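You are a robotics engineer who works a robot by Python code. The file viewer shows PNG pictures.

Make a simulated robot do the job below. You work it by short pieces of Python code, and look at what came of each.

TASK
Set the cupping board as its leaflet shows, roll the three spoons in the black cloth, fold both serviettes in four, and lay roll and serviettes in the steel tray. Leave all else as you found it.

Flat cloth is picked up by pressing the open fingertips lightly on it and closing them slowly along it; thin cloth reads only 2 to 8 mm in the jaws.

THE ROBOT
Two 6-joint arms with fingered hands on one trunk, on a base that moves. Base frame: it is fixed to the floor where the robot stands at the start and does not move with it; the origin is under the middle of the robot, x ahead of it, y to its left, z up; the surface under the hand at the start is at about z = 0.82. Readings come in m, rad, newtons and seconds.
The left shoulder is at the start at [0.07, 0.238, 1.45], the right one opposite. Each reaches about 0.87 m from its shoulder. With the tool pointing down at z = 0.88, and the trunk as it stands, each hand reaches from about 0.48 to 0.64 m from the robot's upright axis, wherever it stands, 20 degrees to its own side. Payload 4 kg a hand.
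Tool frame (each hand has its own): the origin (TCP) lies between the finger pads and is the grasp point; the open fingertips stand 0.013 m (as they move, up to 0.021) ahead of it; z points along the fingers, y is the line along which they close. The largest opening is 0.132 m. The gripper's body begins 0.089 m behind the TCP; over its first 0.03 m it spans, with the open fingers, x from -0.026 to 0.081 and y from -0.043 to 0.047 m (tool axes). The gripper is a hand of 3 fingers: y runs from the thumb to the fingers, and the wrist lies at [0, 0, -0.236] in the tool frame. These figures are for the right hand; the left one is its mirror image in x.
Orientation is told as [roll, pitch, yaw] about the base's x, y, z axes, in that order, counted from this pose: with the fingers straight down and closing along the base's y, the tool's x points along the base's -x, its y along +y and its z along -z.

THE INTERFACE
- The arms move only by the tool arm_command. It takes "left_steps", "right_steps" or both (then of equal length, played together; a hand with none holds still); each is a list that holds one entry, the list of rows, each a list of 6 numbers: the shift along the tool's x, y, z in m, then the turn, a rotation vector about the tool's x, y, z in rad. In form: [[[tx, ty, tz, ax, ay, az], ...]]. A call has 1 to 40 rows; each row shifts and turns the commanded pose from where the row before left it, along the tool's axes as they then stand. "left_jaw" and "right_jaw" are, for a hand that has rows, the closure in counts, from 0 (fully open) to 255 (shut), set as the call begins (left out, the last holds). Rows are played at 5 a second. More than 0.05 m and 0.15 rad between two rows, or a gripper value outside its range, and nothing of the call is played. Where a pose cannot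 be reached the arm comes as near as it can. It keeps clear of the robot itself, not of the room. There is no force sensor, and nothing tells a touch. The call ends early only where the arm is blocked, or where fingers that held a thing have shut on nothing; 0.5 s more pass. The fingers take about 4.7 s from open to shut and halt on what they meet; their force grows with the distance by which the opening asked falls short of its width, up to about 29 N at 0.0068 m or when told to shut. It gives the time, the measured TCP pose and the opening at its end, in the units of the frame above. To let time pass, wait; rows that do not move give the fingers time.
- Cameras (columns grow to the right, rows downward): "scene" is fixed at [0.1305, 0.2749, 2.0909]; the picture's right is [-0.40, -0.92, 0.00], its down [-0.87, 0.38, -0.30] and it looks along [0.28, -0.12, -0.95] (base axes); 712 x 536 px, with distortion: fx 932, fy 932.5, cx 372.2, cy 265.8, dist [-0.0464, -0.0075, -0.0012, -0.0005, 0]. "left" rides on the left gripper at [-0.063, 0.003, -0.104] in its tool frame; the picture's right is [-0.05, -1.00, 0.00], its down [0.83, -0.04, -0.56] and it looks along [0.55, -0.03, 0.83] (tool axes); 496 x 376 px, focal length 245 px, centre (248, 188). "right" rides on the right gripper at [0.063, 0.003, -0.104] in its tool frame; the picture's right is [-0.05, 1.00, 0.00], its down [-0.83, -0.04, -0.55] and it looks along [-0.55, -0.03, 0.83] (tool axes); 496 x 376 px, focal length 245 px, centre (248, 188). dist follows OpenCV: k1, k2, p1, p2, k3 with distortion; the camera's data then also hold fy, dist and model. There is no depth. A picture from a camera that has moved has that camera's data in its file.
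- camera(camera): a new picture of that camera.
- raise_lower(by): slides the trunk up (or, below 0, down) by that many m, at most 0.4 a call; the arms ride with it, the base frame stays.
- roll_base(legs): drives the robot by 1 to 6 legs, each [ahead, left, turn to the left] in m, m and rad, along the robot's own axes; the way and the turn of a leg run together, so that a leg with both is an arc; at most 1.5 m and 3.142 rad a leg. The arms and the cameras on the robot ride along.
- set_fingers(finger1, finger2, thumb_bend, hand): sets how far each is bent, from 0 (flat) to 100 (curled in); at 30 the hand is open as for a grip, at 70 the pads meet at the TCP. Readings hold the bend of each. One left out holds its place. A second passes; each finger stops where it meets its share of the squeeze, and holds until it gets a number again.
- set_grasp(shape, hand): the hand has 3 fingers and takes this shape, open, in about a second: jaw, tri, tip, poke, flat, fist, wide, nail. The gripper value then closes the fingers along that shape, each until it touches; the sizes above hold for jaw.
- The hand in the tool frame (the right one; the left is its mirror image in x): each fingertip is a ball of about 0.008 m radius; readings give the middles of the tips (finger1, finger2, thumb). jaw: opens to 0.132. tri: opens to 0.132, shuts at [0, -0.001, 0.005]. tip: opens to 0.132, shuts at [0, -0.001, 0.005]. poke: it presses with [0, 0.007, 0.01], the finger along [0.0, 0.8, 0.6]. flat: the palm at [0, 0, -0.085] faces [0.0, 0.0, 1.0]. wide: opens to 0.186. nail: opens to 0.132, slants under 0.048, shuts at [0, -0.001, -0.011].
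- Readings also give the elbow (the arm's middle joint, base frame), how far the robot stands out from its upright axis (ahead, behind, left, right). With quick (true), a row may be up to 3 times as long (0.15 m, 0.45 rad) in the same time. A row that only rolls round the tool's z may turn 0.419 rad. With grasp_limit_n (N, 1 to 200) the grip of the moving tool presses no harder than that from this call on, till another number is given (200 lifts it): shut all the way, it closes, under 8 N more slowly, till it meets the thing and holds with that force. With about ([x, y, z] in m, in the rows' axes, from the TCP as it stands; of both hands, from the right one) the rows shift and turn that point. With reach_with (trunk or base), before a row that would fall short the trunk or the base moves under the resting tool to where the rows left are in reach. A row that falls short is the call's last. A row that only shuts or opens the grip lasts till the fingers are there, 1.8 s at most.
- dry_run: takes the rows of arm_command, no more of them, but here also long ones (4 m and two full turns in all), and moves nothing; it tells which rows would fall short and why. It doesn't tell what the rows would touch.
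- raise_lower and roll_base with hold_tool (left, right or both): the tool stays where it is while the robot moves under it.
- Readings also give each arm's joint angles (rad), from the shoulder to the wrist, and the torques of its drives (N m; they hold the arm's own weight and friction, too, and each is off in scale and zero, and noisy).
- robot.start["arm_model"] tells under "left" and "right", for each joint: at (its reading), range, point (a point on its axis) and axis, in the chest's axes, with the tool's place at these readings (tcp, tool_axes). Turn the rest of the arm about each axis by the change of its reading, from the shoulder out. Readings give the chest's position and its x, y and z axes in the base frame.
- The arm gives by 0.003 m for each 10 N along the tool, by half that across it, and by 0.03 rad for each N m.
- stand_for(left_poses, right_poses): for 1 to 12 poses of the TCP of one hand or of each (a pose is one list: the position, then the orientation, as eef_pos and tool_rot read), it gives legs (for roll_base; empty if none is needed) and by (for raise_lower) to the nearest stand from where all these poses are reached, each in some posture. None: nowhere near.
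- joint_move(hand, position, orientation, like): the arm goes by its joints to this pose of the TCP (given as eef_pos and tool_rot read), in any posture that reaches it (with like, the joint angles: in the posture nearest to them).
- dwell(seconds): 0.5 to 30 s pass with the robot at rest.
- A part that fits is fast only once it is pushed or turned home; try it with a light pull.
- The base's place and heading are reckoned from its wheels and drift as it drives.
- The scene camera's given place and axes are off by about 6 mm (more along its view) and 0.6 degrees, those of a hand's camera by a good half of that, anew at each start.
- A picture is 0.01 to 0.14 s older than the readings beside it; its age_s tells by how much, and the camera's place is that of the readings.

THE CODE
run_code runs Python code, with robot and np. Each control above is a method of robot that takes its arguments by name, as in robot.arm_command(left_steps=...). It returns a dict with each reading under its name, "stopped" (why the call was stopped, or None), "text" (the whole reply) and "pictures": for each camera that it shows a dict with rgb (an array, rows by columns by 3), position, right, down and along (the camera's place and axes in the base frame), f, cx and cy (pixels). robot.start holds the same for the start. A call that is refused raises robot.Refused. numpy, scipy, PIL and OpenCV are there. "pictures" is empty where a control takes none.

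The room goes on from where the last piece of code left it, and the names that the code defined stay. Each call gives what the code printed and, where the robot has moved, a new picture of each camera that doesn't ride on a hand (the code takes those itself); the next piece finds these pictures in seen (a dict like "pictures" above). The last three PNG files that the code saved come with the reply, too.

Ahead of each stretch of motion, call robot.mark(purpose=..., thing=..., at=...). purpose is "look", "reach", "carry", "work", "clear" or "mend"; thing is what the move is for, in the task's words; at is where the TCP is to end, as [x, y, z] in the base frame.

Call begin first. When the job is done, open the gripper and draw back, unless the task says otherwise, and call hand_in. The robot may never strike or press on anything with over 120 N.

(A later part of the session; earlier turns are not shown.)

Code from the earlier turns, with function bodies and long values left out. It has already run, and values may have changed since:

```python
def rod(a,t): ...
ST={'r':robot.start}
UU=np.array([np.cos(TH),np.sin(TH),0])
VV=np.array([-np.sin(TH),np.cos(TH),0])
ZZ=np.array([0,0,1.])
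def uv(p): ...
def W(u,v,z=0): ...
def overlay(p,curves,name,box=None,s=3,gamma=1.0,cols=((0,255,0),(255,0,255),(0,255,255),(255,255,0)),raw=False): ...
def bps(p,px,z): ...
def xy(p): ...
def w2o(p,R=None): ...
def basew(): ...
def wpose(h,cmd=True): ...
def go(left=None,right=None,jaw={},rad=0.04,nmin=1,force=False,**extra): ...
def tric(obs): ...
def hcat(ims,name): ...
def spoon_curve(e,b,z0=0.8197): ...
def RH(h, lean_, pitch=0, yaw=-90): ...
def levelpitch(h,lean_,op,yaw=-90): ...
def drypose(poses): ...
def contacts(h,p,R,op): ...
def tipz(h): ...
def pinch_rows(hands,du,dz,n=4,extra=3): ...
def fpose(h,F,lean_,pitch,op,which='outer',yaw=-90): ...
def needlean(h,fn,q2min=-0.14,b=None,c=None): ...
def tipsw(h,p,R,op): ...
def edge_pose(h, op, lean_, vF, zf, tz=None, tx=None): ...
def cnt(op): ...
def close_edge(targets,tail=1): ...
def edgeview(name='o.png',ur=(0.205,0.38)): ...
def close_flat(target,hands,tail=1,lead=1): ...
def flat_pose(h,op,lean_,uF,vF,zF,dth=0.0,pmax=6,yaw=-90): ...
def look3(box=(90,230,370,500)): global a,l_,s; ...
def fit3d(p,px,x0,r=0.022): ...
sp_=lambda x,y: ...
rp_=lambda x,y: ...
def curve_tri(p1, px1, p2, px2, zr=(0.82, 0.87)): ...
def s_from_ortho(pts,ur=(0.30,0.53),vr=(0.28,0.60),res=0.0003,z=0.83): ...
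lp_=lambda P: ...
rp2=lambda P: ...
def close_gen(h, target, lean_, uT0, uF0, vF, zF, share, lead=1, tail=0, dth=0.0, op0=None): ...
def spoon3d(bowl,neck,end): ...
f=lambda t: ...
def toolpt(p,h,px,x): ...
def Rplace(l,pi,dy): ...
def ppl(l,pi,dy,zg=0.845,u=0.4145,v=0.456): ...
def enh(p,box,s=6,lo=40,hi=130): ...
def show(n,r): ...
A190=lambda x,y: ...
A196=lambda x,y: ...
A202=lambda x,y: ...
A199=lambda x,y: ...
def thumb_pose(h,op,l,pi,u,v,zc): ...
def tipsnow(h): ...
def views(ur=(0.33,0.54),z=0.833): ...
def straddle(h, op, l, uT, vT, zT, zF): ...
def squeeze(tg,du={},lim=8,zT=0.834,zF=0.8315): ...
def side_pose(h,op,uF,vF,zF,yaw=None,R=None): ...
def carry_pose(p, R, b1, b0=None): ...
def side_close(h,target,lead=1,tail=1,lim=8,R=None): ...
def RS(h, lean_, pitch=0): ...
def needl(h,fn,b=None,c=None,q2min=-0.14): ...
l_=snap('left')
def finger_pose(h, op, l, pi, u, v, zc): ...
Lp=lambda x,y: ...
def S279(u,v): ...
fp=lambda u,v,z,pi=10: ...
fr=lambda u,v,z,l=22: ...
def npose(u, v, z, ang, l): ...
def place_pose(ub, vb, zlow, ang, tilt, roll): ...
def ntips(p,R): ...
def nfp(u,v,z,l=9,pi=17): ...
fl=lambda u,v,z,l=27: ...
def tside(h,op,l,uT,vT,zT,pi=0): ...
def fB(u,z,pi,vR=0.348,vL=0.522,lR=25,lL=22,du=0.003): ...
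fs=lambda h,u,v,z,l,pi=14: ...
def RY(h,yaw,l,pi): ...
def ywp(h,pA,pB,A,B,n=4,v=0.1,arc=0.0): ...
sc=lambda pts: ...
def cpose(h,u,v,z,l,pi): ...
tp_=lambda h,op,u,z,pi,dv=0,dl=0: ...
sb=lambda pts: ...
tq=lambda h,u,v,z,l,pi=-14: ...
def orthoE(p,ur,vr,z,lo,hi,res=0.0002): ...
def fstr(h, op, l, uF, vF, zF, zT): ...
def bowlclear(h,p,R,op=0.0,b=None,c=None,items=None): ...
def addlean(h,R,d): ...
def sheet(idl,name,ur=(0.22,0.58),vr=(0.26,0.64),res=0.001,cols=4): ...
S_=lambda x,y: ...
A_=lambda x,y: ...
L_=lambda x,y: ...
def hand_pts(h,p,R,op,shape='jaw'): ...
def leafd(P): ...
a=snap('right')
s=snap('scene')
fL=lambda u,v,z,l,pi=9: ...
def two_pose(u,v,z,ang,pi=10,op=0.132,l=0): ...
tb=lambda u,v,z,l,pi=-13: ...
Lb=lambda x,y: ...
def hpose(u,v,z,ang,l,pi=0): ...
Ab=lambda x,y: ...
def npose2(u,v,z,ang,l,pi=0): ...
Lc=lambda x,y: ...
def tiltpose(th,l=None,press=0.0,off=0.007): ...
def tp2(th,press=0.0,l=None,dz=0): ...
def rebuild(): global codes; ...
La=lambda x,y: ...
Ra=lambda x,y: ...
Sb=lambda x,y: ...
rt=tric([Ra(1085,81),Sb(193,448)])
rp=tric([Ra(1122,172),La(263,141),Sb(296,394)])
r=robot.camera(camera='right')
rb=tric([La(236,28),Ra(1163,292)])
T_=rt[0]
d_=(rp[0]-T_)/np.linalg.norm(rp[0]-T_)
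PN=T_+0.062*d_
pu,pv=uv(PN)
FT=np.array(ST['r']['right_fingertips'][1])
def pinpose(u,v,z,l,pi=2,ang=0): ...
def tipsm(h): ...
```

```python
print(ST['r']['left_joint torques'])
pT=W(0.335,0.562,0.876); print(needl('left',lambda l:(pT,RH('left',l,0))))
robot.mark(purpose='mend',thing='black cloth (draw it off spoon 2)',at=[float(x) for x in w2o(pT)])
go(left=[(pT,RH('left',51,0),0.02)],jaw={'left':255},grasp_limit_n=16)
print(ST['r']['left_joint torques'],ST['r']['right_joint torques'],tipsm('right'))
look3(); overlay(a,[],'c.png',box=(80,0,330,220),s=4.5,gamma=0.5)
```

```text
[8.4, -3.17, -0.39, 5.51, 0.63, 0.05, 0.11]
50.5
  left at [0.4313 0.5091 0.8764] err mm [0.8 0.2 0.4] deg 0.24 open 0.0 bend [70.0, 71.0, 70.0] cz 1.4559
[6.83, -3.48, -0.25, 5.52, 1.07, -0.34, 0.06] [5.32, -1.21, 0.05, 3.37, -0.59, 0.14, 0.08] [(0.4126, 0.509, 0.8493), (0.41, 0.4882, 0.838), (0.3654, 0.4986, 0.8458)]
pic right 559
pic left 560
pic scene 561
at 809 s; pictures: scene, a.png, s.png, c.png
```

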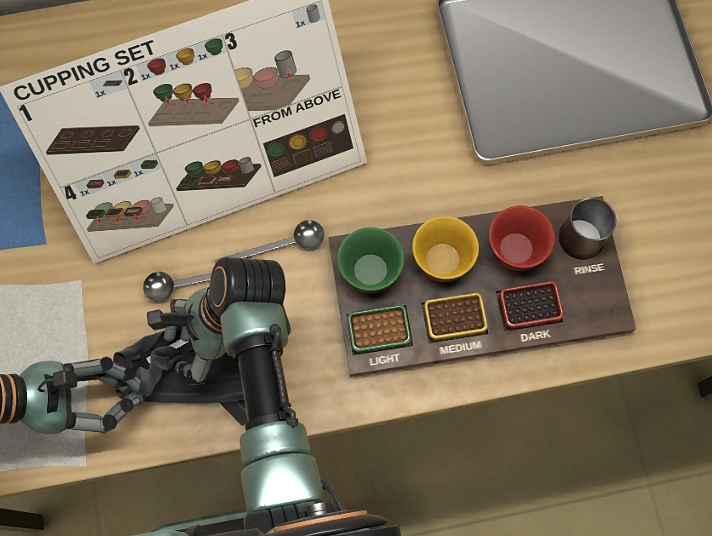

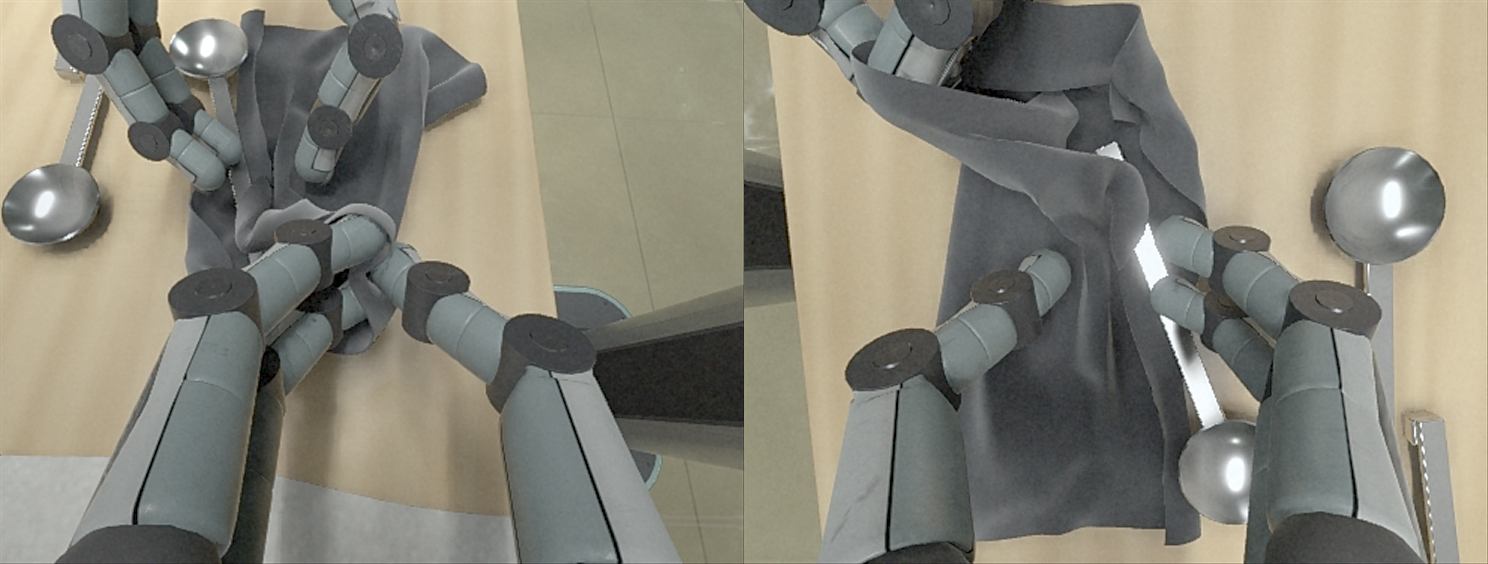

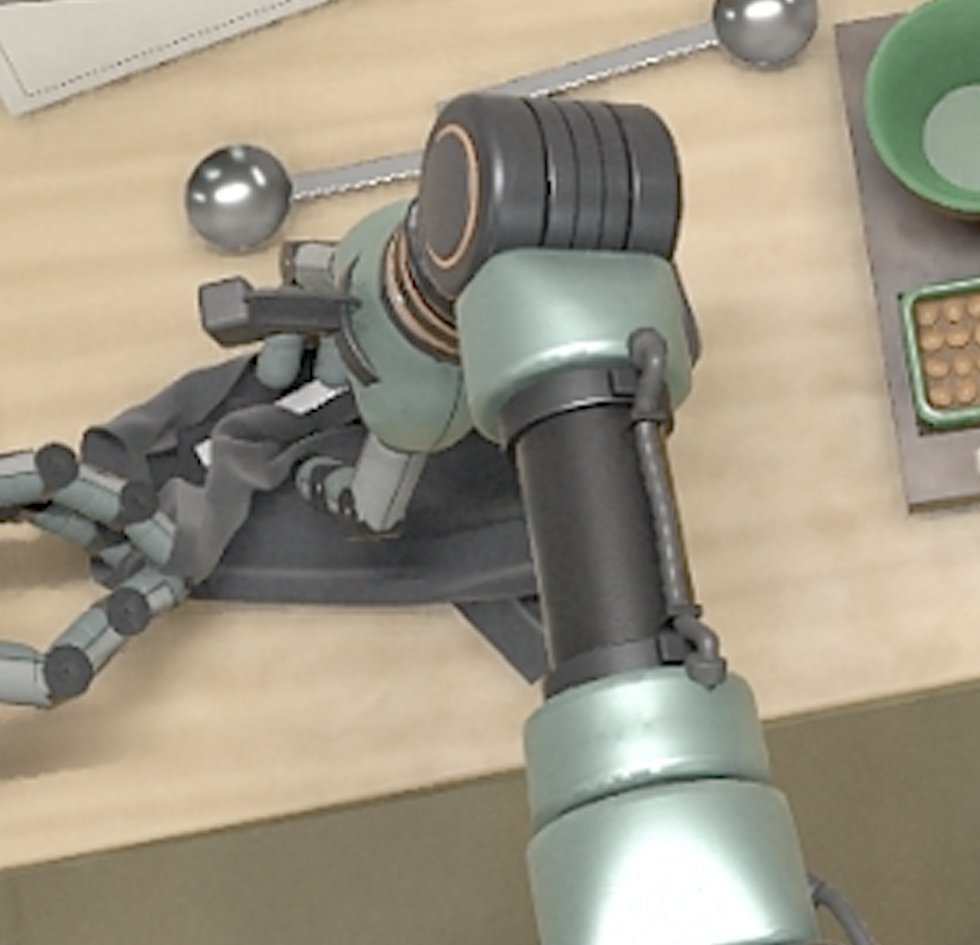

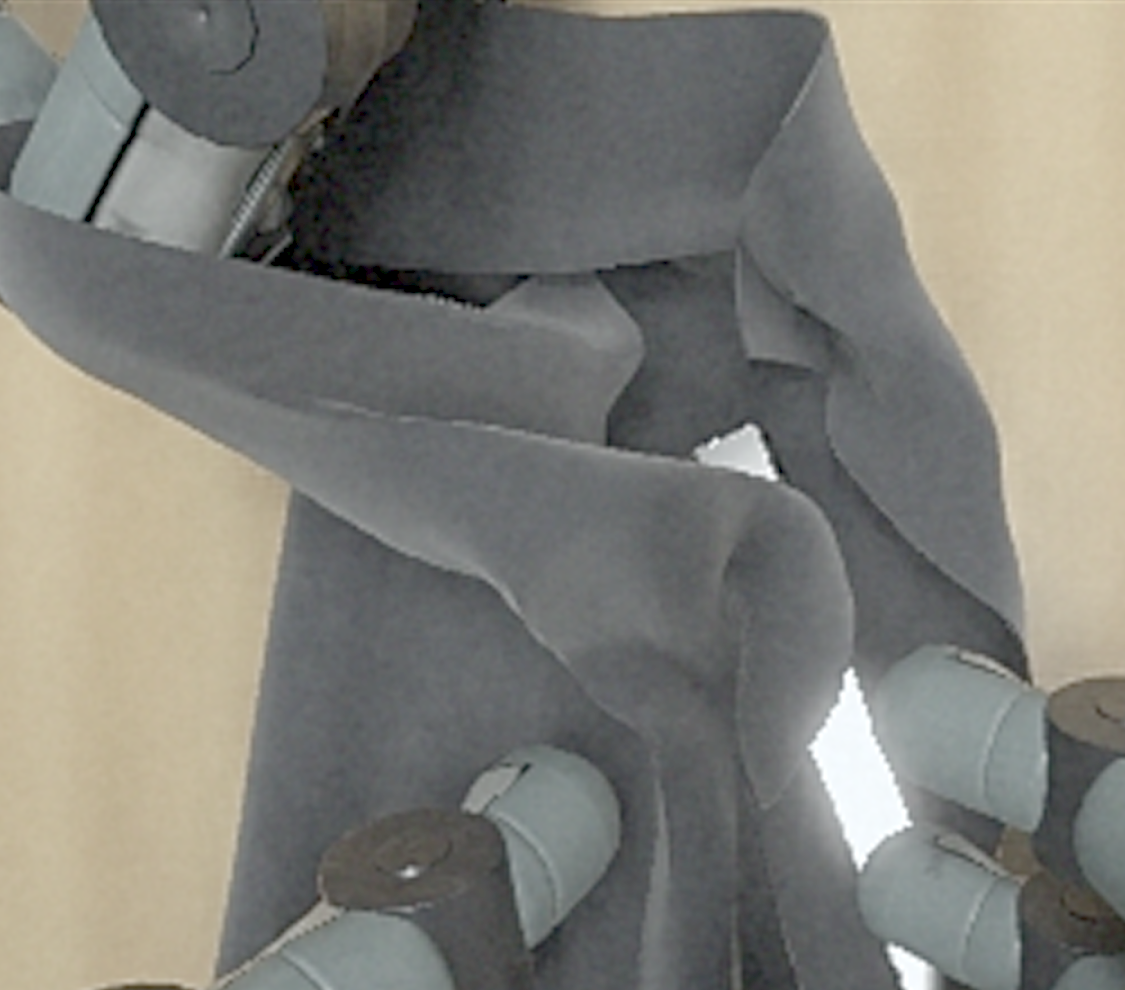

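```python
pT=W(0.322,0.563,0.892)
go(left=[(pT,RH('left',52,0),0.015)])
print(ST['r']['left_joint torques'],ST['r']['right_joint torques'],tipsm('right'))
look3(); overlay(a,[],'c.png',box=(80,0,330,220),s=4.5,gamma=0.5)
```

```text
left at [0.4186 0.5124 0.8926] err mm [0.7 0.4 0.6] deg 0.37 open 0.0 bend [71.0, 71.0, 70.0] cz 1.456
[4.74, -3.38, -0.21, 6.12, 0.67, -0.02, 0.16] [5.89, -1.38, 0.09, 3.36, -0.39, -0.02, 0.05] [(0.4127, 0.5088, 0.849), (0.4095, 0.4887, 0.8381), (0.3655, 0.4985, 0.8455)]
pic right 562
pic left 563
pic scene 564
at 816 s; pictures: scene, a.png, s.png, c.png
```

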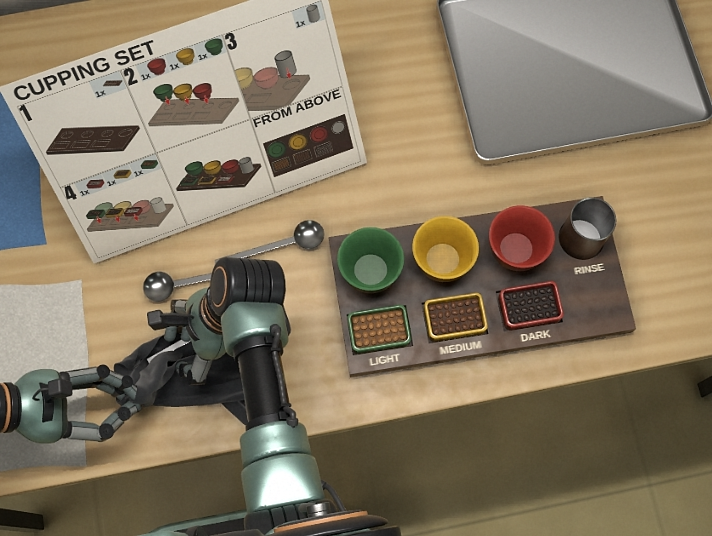

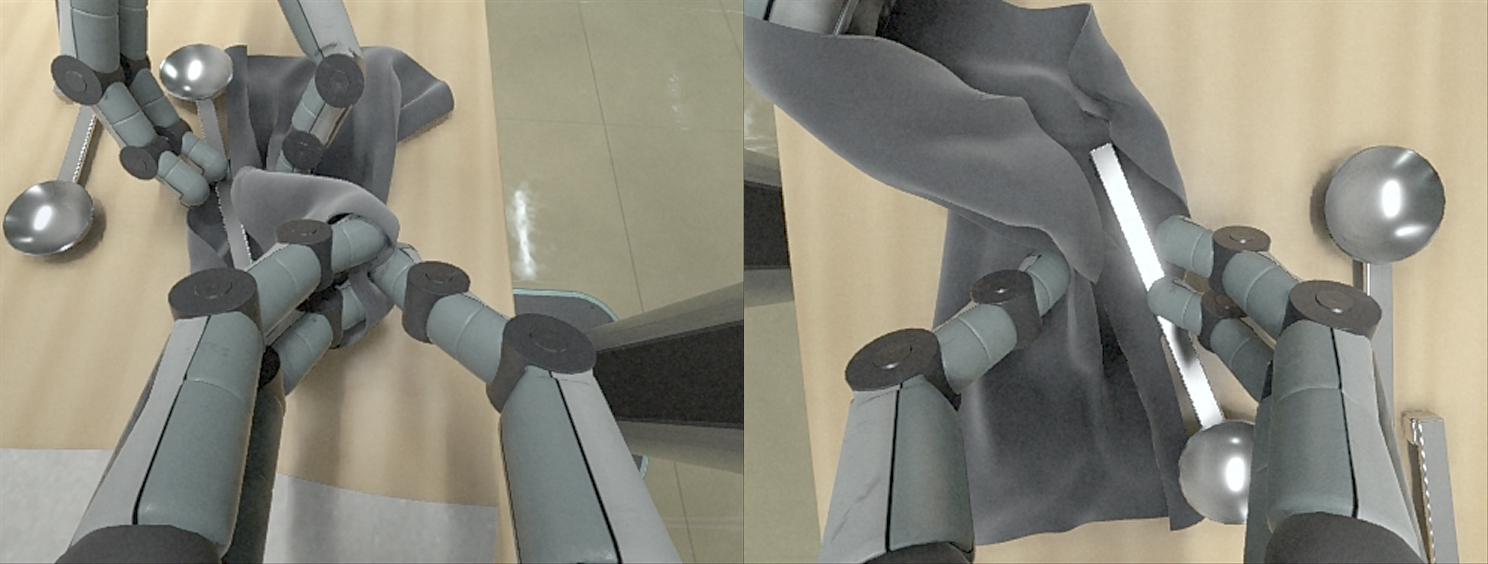

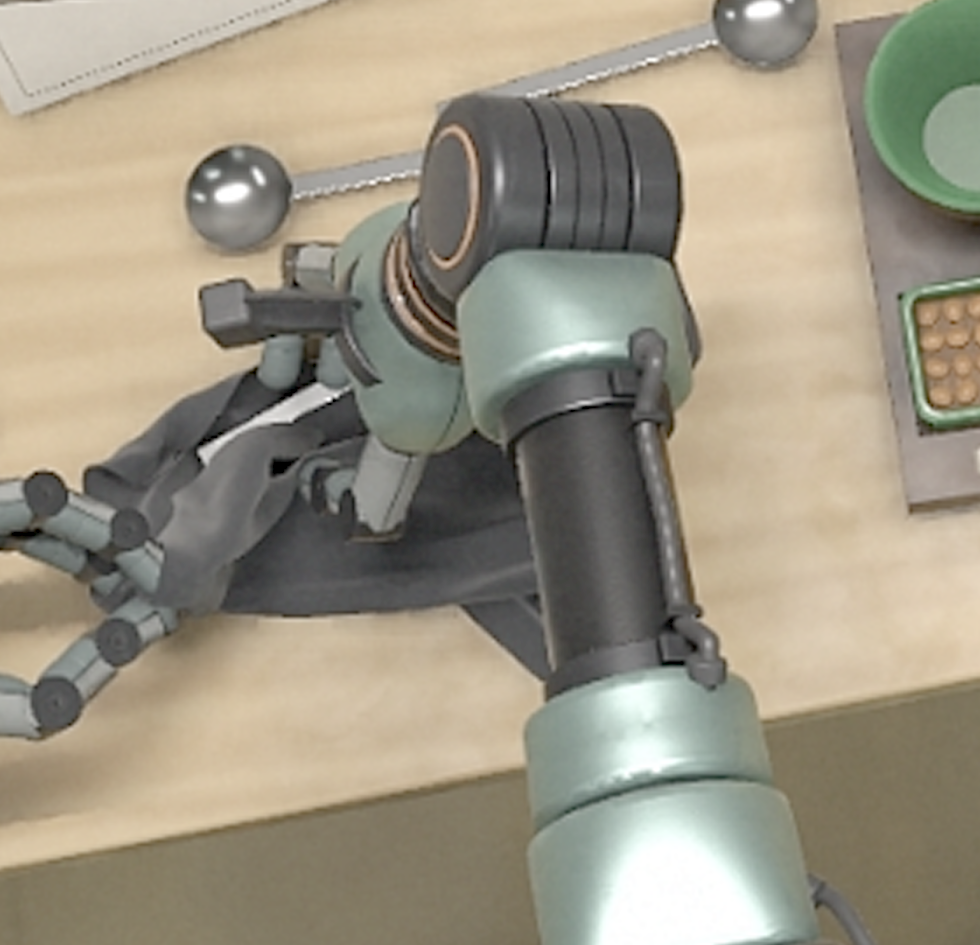

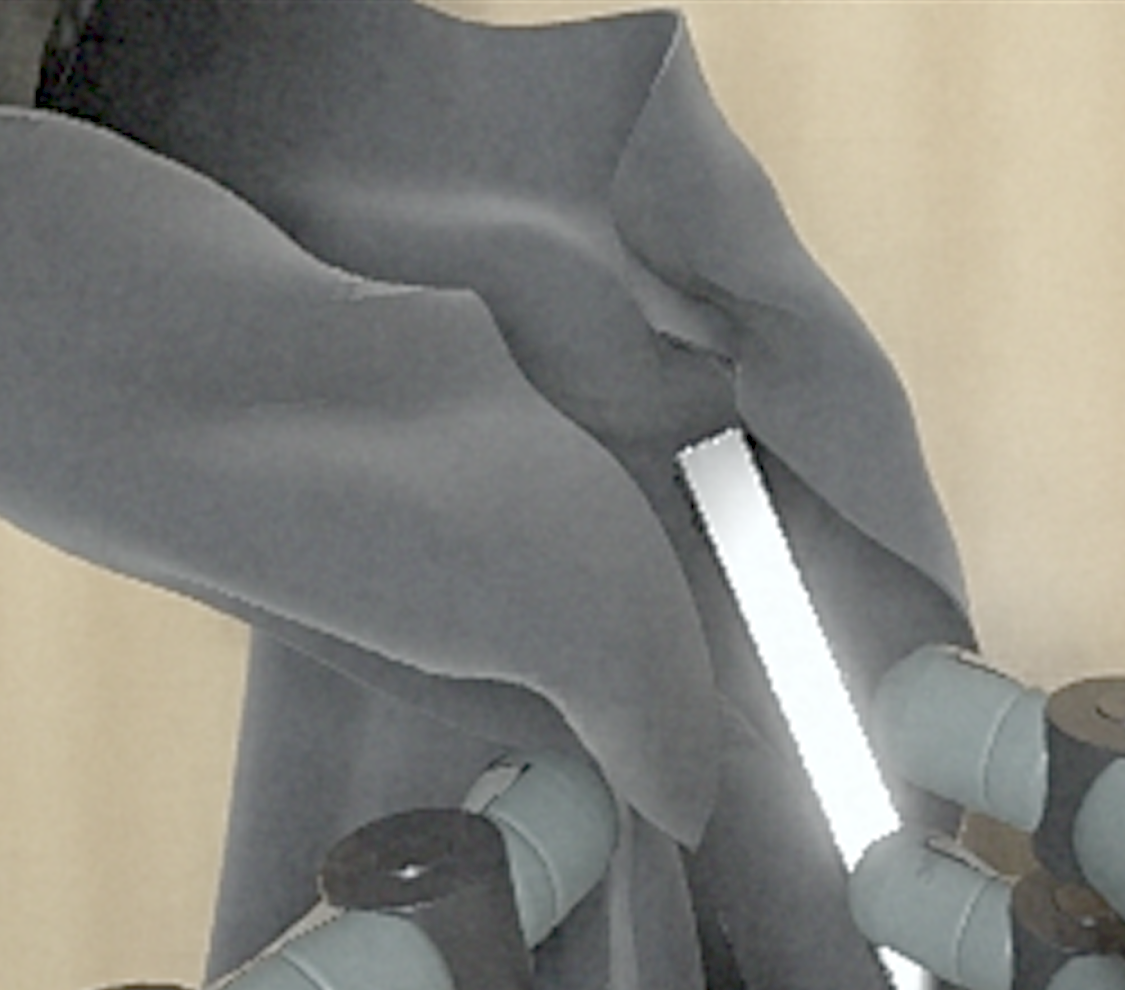

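```python
go(right=[(*pinpose(pu+0.0005,pv,0.8372,30),0.01)],nmin=2)
print(ST['r']['right_joint torques'],tipsm('right'))
pT=W(0.300,0.575,0.915); print(needl('left',lambda l:(pT,RH('left',l,0))))
go(left=[(pT,RH('left',50,0),0.025)])
print(ST['r']['left_joint torques'],ST['r']['right_joint torques'],tipsm('right'))
look3(); overlay(a,[],'c.png',box=(80,0,330,220),s=4.5,gamma=0.5)
```

```text
right at [0.4725 0.4344 0.8499] err mm [-0.4 -0.7  1.9] deg 0.33 open 0.033 bend [61.0, 60.0, 61.0] cz 1.4559
[6.65, -2.58, 0.09, 4.68, 0.22, -0.09, 0.04] [(0.4116, 0.5079, 0.8507), (0.413, 0.4873, 0.8391), (0.3643, 0.4975, 0.8474)]
50.0
  left at [0.3985 0.5267 0.915 ] err mm [ 0.4 -0.7  0. ] deg 0.23 open 0.0 bend [71.0, 71.0, 70.0] cz 1.4558
[4.34, -2.71, -0.28, 5.79, 0.71, 0.08, 0.12] [8.27, -2.54, 0.13, 5.28, 0.52, -0.03, -0.02] [(0.4114, 0.5083, 0.8485), (0.4176, 0.4877, 0.8356), (0.3641, 0.4979, 0.8454)]
pic right 565
pic left 566
pic scene 567
at 824 s; pictures: scene, a.png, s.png, c.png
```

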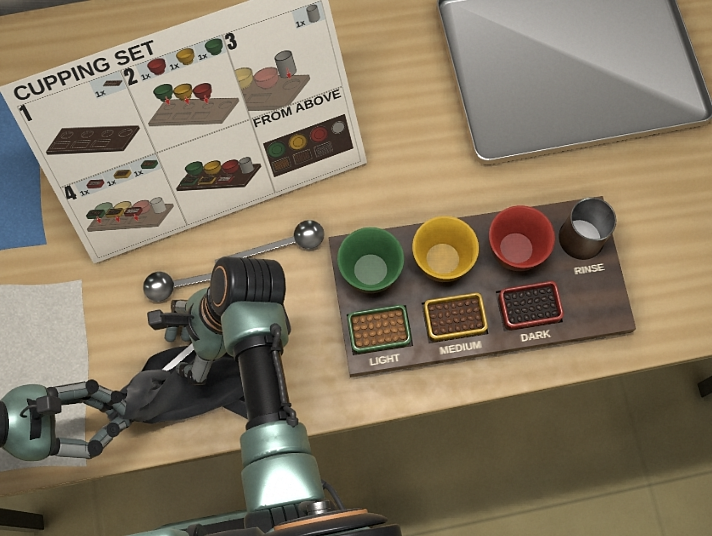

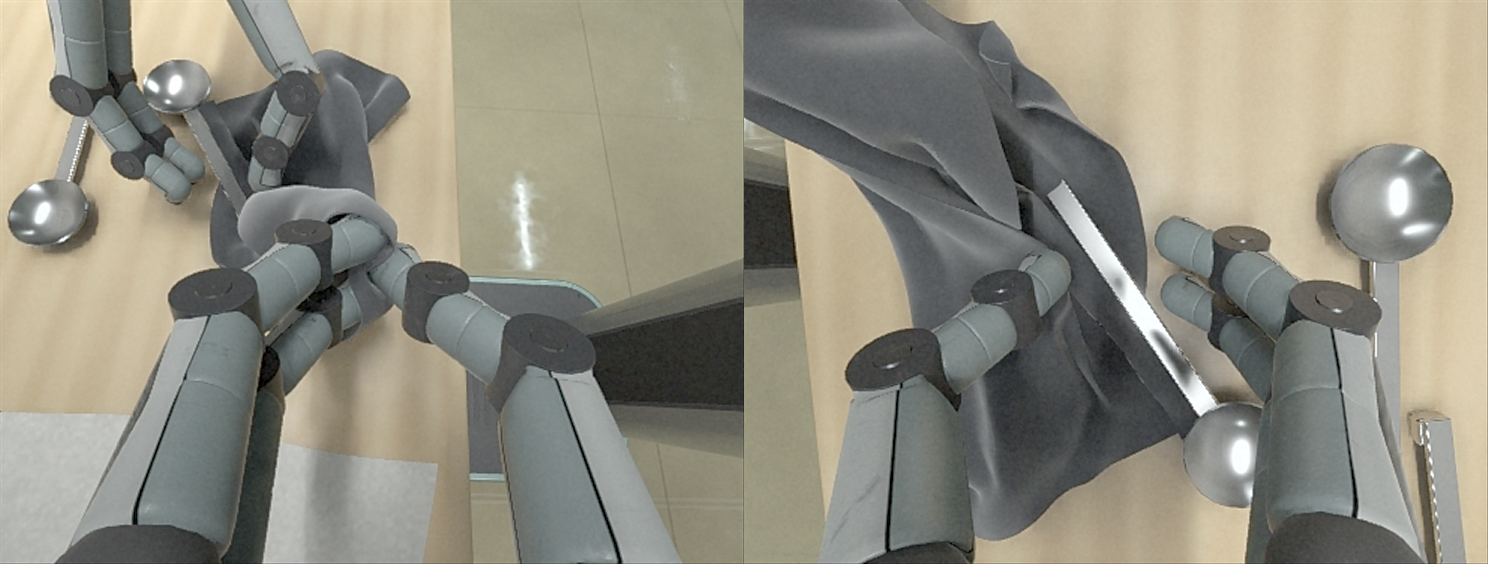

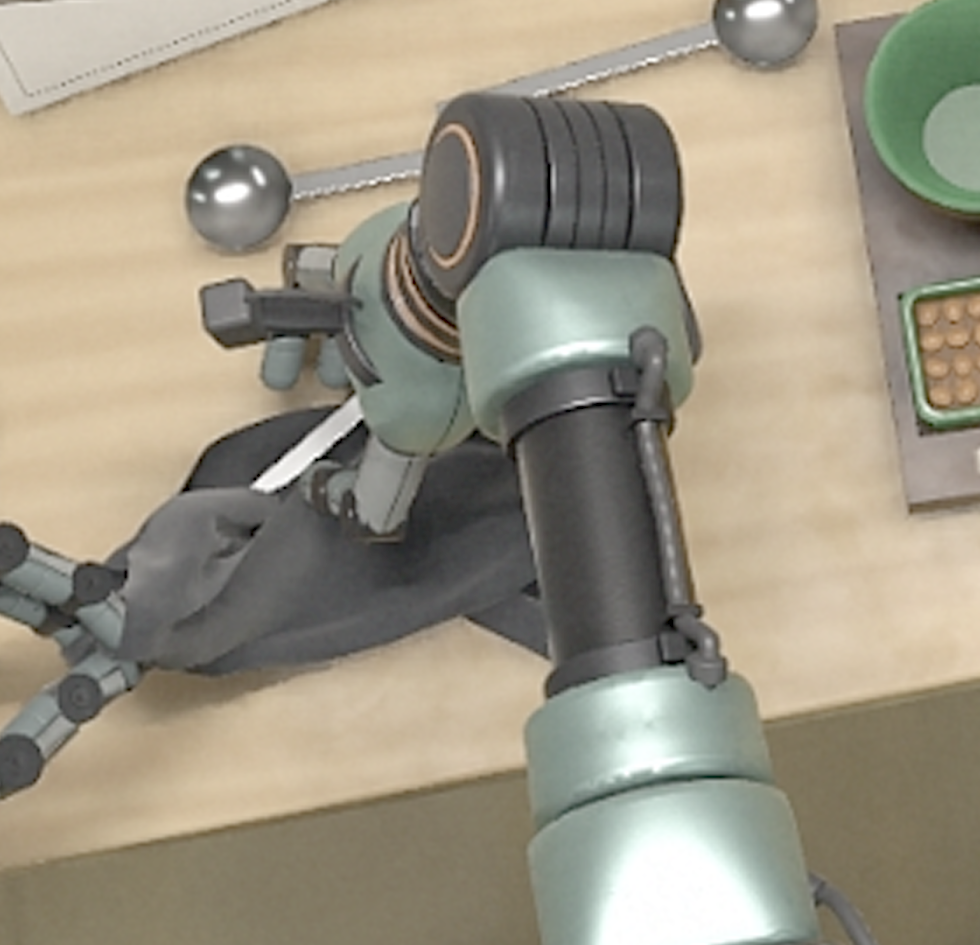

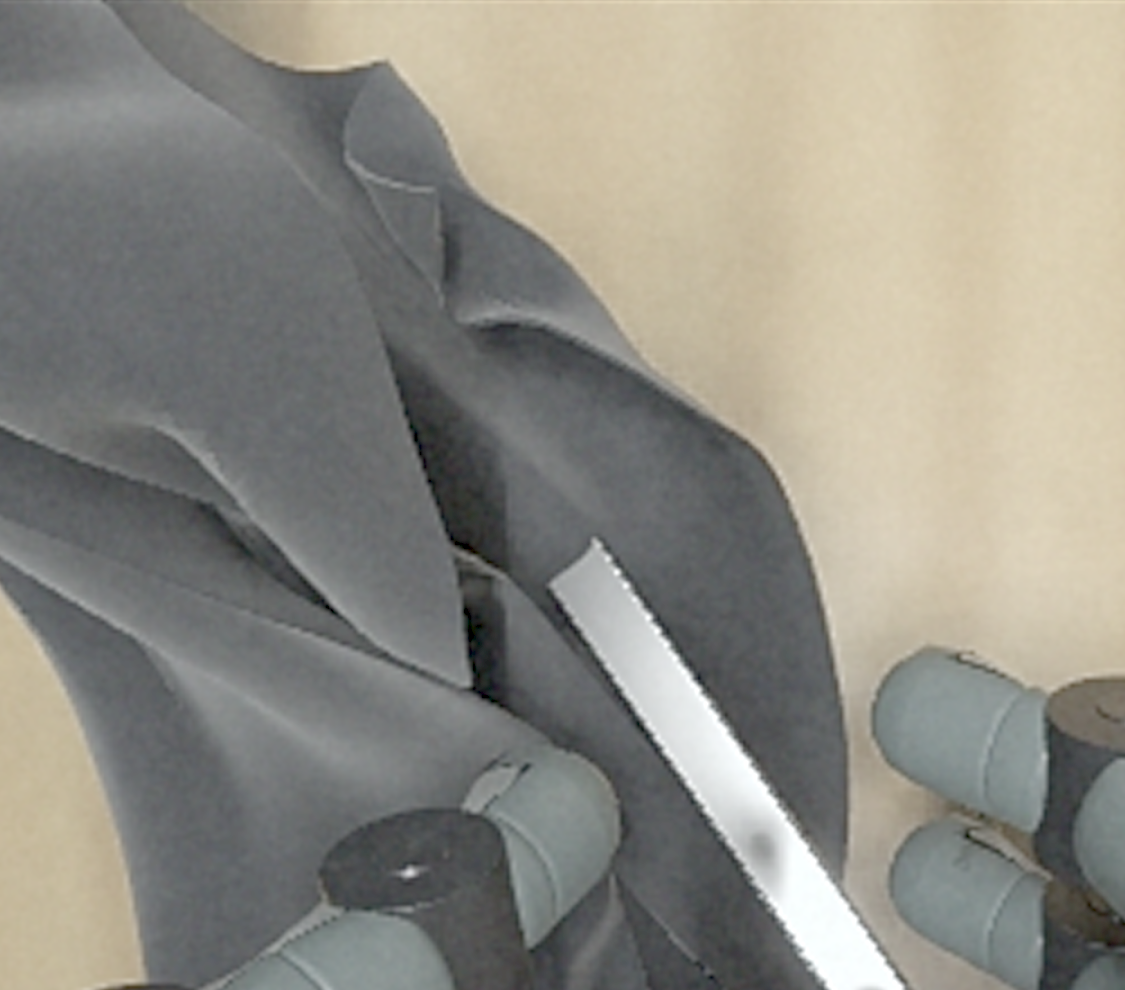

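```python
Pn=bps(a,np.array([[(1208-744)/1.5,410/1.5]]),0.8295)[0]; Pt=bps(a,np.array([[80+574/4.5,563/4.5]]),0.831)[0]
print(uv(Pn),uv(Pt),np.linalg.norm(Pn-Pt))
show('neck',tric([Ra(1208,410),La(190,111)]))
d3=(xy(Pt)-xy(Pn))/np.linalg.norm(xy(Pt)-xy(Pn)); Bc=xy(Pn)-0.022*d3
overlay(a,[spoon_curve(Bc+0.139*d3,Bc)],'a.png',box=(150,60,400,350),s=3.6,gamma=0.5)
overlay(a,[],'b.png',box=(170,90,250,170),s=12,gamma=0.45)
overlay(s,[],'c.png',box=(140,340,200,390),s=16,gamma=0.5)
```

```text
[0.423  0.4414] [0.3668 0.5311] 0.1058940517507975
neck [0.423  0.4422] 0.8308 [0.0003 0.0003]
at 824 s; pictures: a.png, b.png, c.png
```

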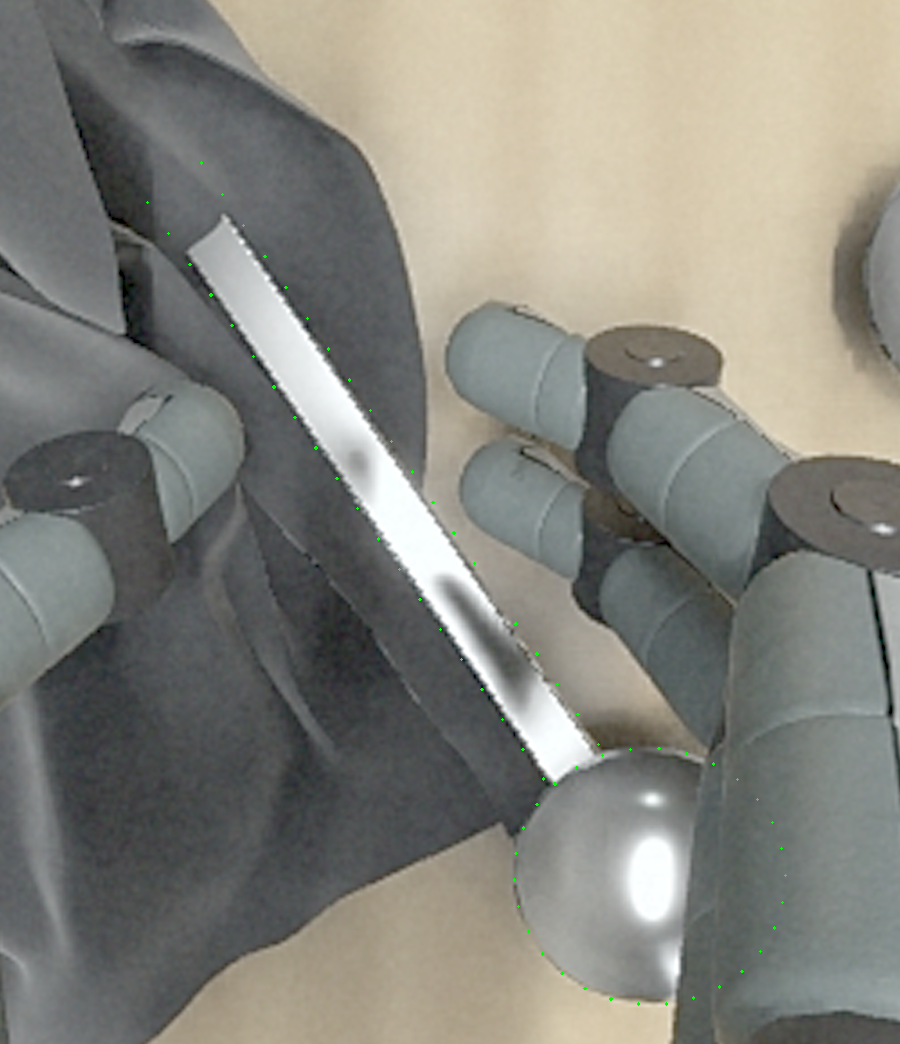

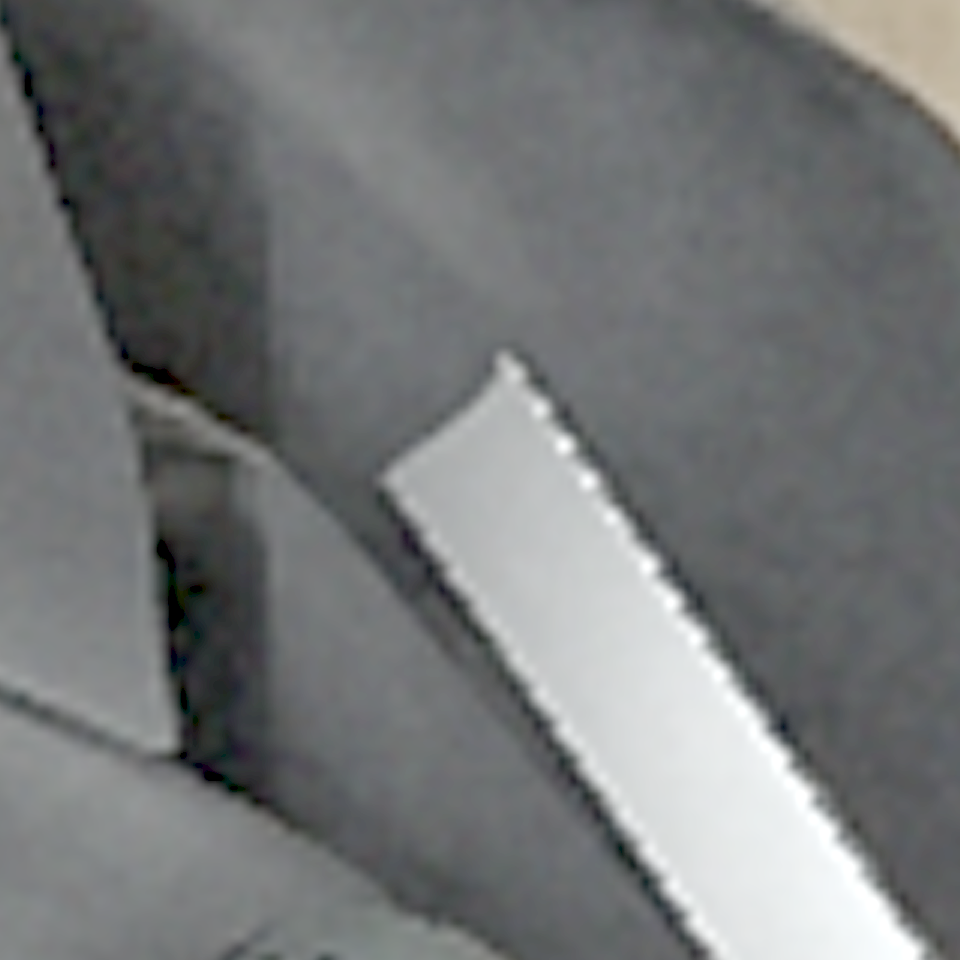

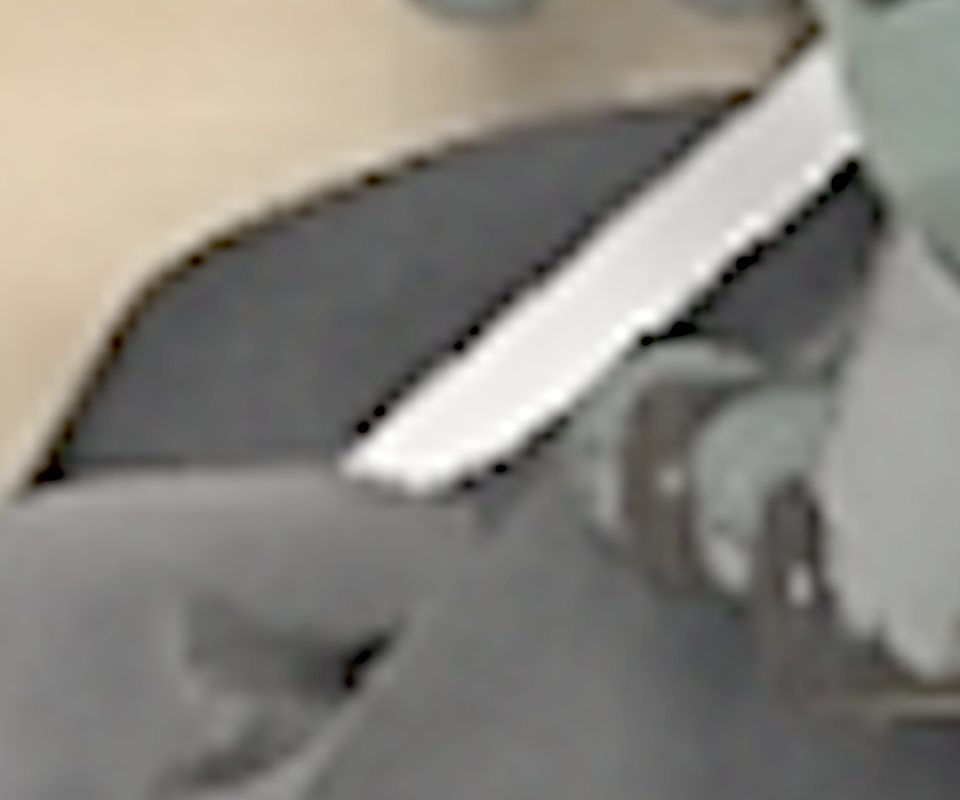

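```python
FT=np.array(ST['r']['right_fingertips'][1]); print(FT)
PN=xy(Pn)+0.056*d3; pu0,pv0=pu,pv; pu,pv=uv(PN); print(pu,pv)
robot.mark(purpose='mend',thing='spoon 2 (hold it down while the cloth is drawn off)',at=[float(x) for x in w2o(pinpose(pu,pv,0.837,30,5)[0])])
go(right=[(*pinpose(0.414,0.488,0.846,30,4),0.04),(*pinpose(pu+0.0003,pv,0.846,30,5),0.04),(*pinpose(pu+0.0003,pv,0.838,30,5),0.02),(*pinpose(pu+0.0003,pv,0.8335,30,5),0.01)],rad=0.003)
print(ST['r']['right_fingertips'],ST['r']['right_joint torques'],tipsm('right'))
look3()
```

```text
[-0.0125  0.0296  0.0057]
0.3932771937946237 0.4888369617510462
  right at [0.4494 0.4396 0.848 ] err mm [-0.1 -0.   0.8] deg 0.31 open 0.033 bend [61.0, 62.0, 61.0] cz 1.4559
[[0.0116, 0.0229, 0.0049], [-0.0116, 0.0207, 0.0041], [0.0002, -0.0242, 0.0039]] [7.24, -2.96, 0.14, 4.91, 0.2, 0.18, -0.02] [(0.3879, 0.5092, 0.8476), (0.3848, 0.4887, 0.837), (0.3406, 0.4989, 0.8467)]
pic right 568
pic left 569
pic scene 570
at 828 s; pictures: scene, a.png, s.png
```

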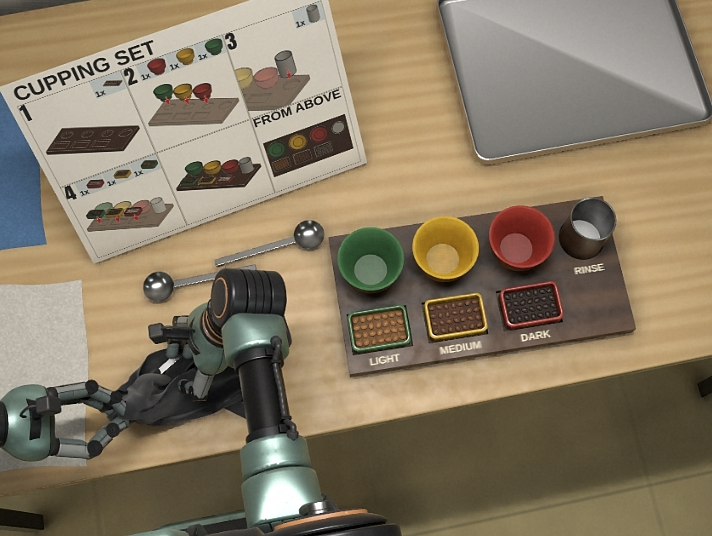

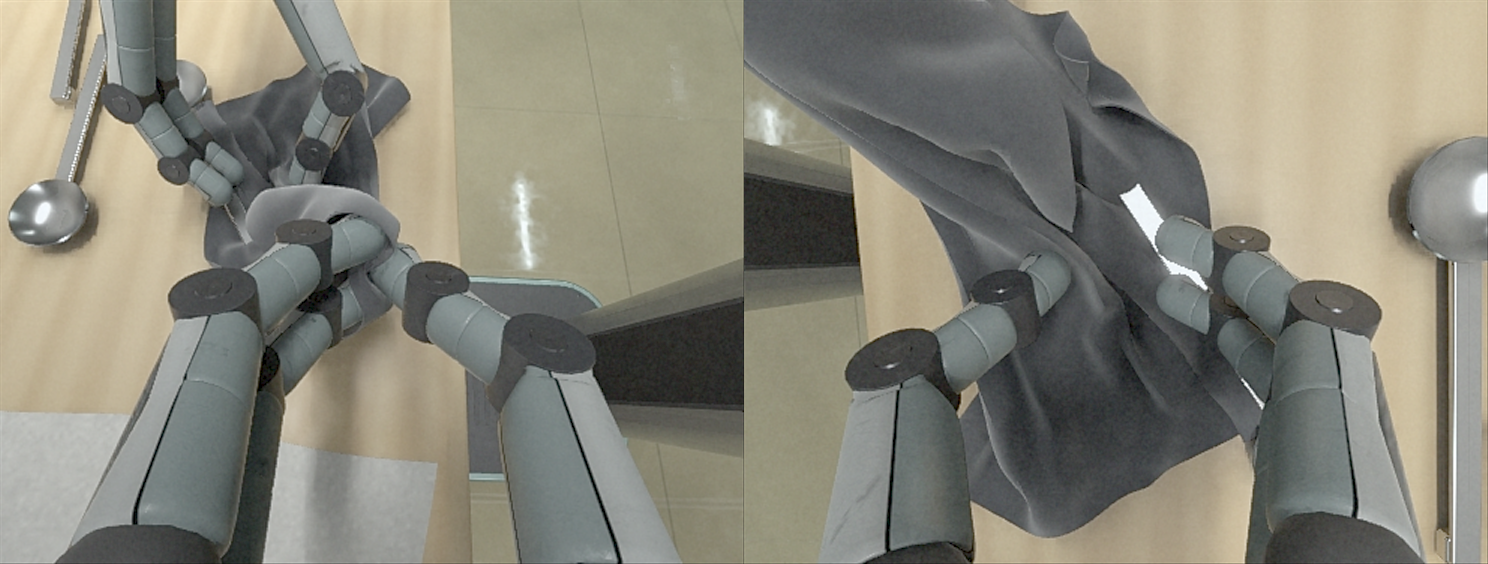

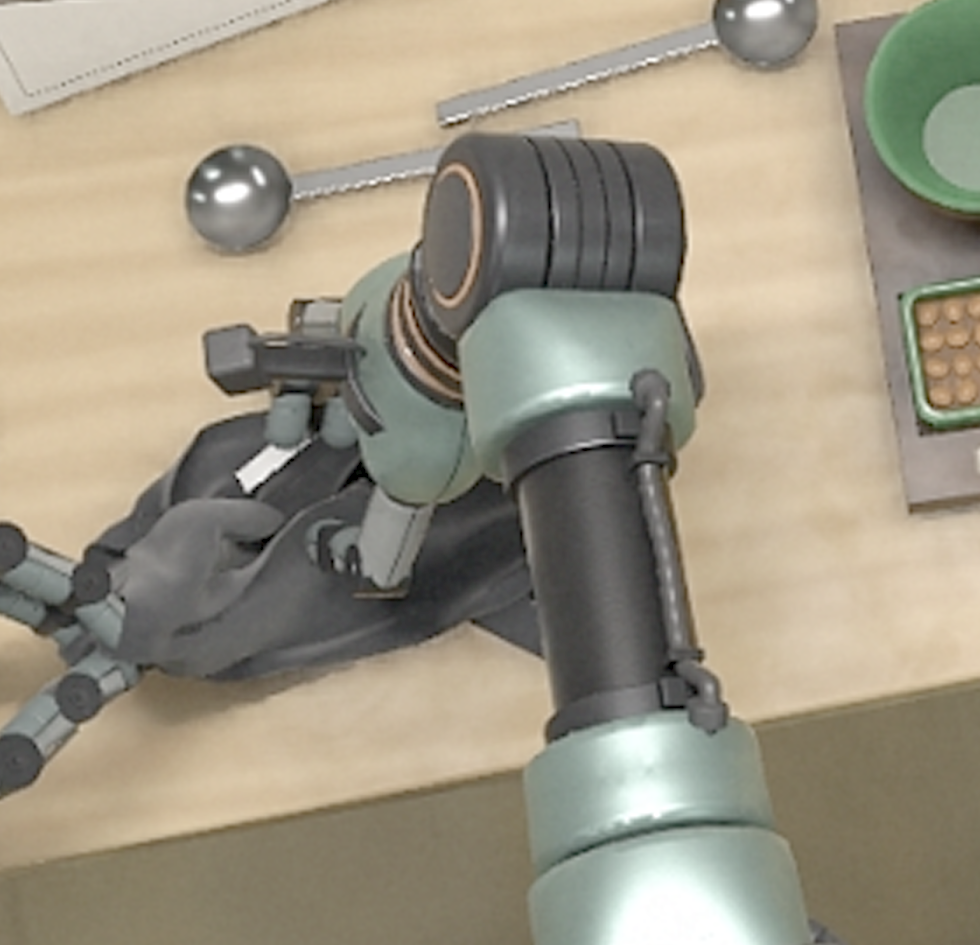

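```python
P1=bps(a,np.array([[(1131-744)/1.5,189/1.5]]),0.830)[0]; P2=bps(a,np.array([[(1190-744)/1.5,276/1.5]]),0.830)[0]
print(uv(P1),uv(P2),uv(bps(s,sc([(242,483)]),0.83)[0]),uv(bps(l_,np.array([[247/1.5,241/1.5]]),0.83)[0]))
d3=(xy(P1)-xy(Pn))/np.linalg.norm(xy(P1)-xy(Pn)); print(np.linalg.norm(xy(P1)-xy(Pn)), np.cross(d3,xy(P2)-xy(Pn))[2])
PN=xy(Pn)+0.056*d3; print(uv(PN))
overlay(a,[spoon_curve(xy(Pn)+0.117*d3,xy(Pn)-0.022*d3)],'a.png',box=(200,60,400,300),s=4,gamma=0.5)
```

```text
[0.3718 0.5302] [0.3931 0.496 ] [0.374  0.5306] [0.3752 0.5304]
0.10252864287690922 -0.0013555066824312775
[0.395  0.4899]
at 828 s; pictures: a.png
```

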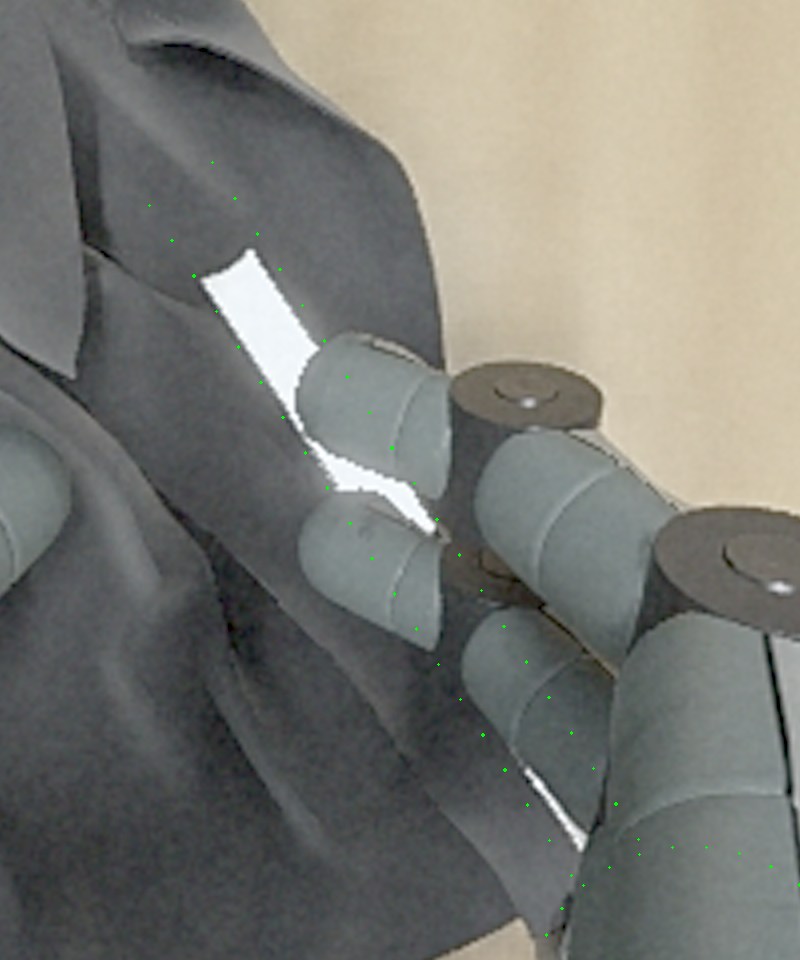

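```python
FT=np.array([-0.012,0.0215,0.0044]); pu,pv=0.3972,0.489
go(right=[(*pinpose(0.3855,0.489,0.844,30,5),0.03),(*pinpose(pu,pv,0.844,30,5),0.03),(*pinpose(pu,pv,0.838,30,5),0.02),(*pinpose(pu,pv,0.8330,30,5),0.012)],rad=0.002)
print(ST['r']['right_fingertips'],ST['r']['right_joint torques'],tipsm('right'))
look3()
```

```text
right at [0.4625 0.4383 0.849 ] err mm [1.5 0.2 4.4] deg 0.80 open 0.033 bend [61.0, 63.0, 61.0] cz 1.4561
[[0.0116, 0.0229, 0.0049], [-0.0124, 0.0202, 0.0038], [0.0002, -0.0242, 0.0039]] [4.14, -1.42, 0.12, 2.84, -0.79, -0.01, 0.05] [(0.4011, 0.51, 0.8488), (0.3975, 0.4887, 0.8381), (0.3537, 0.4998, 0.8475)]
pic right 571
pic left 572
pic scene 573
at 832 s; pictures: scene, a.png, s.png
```

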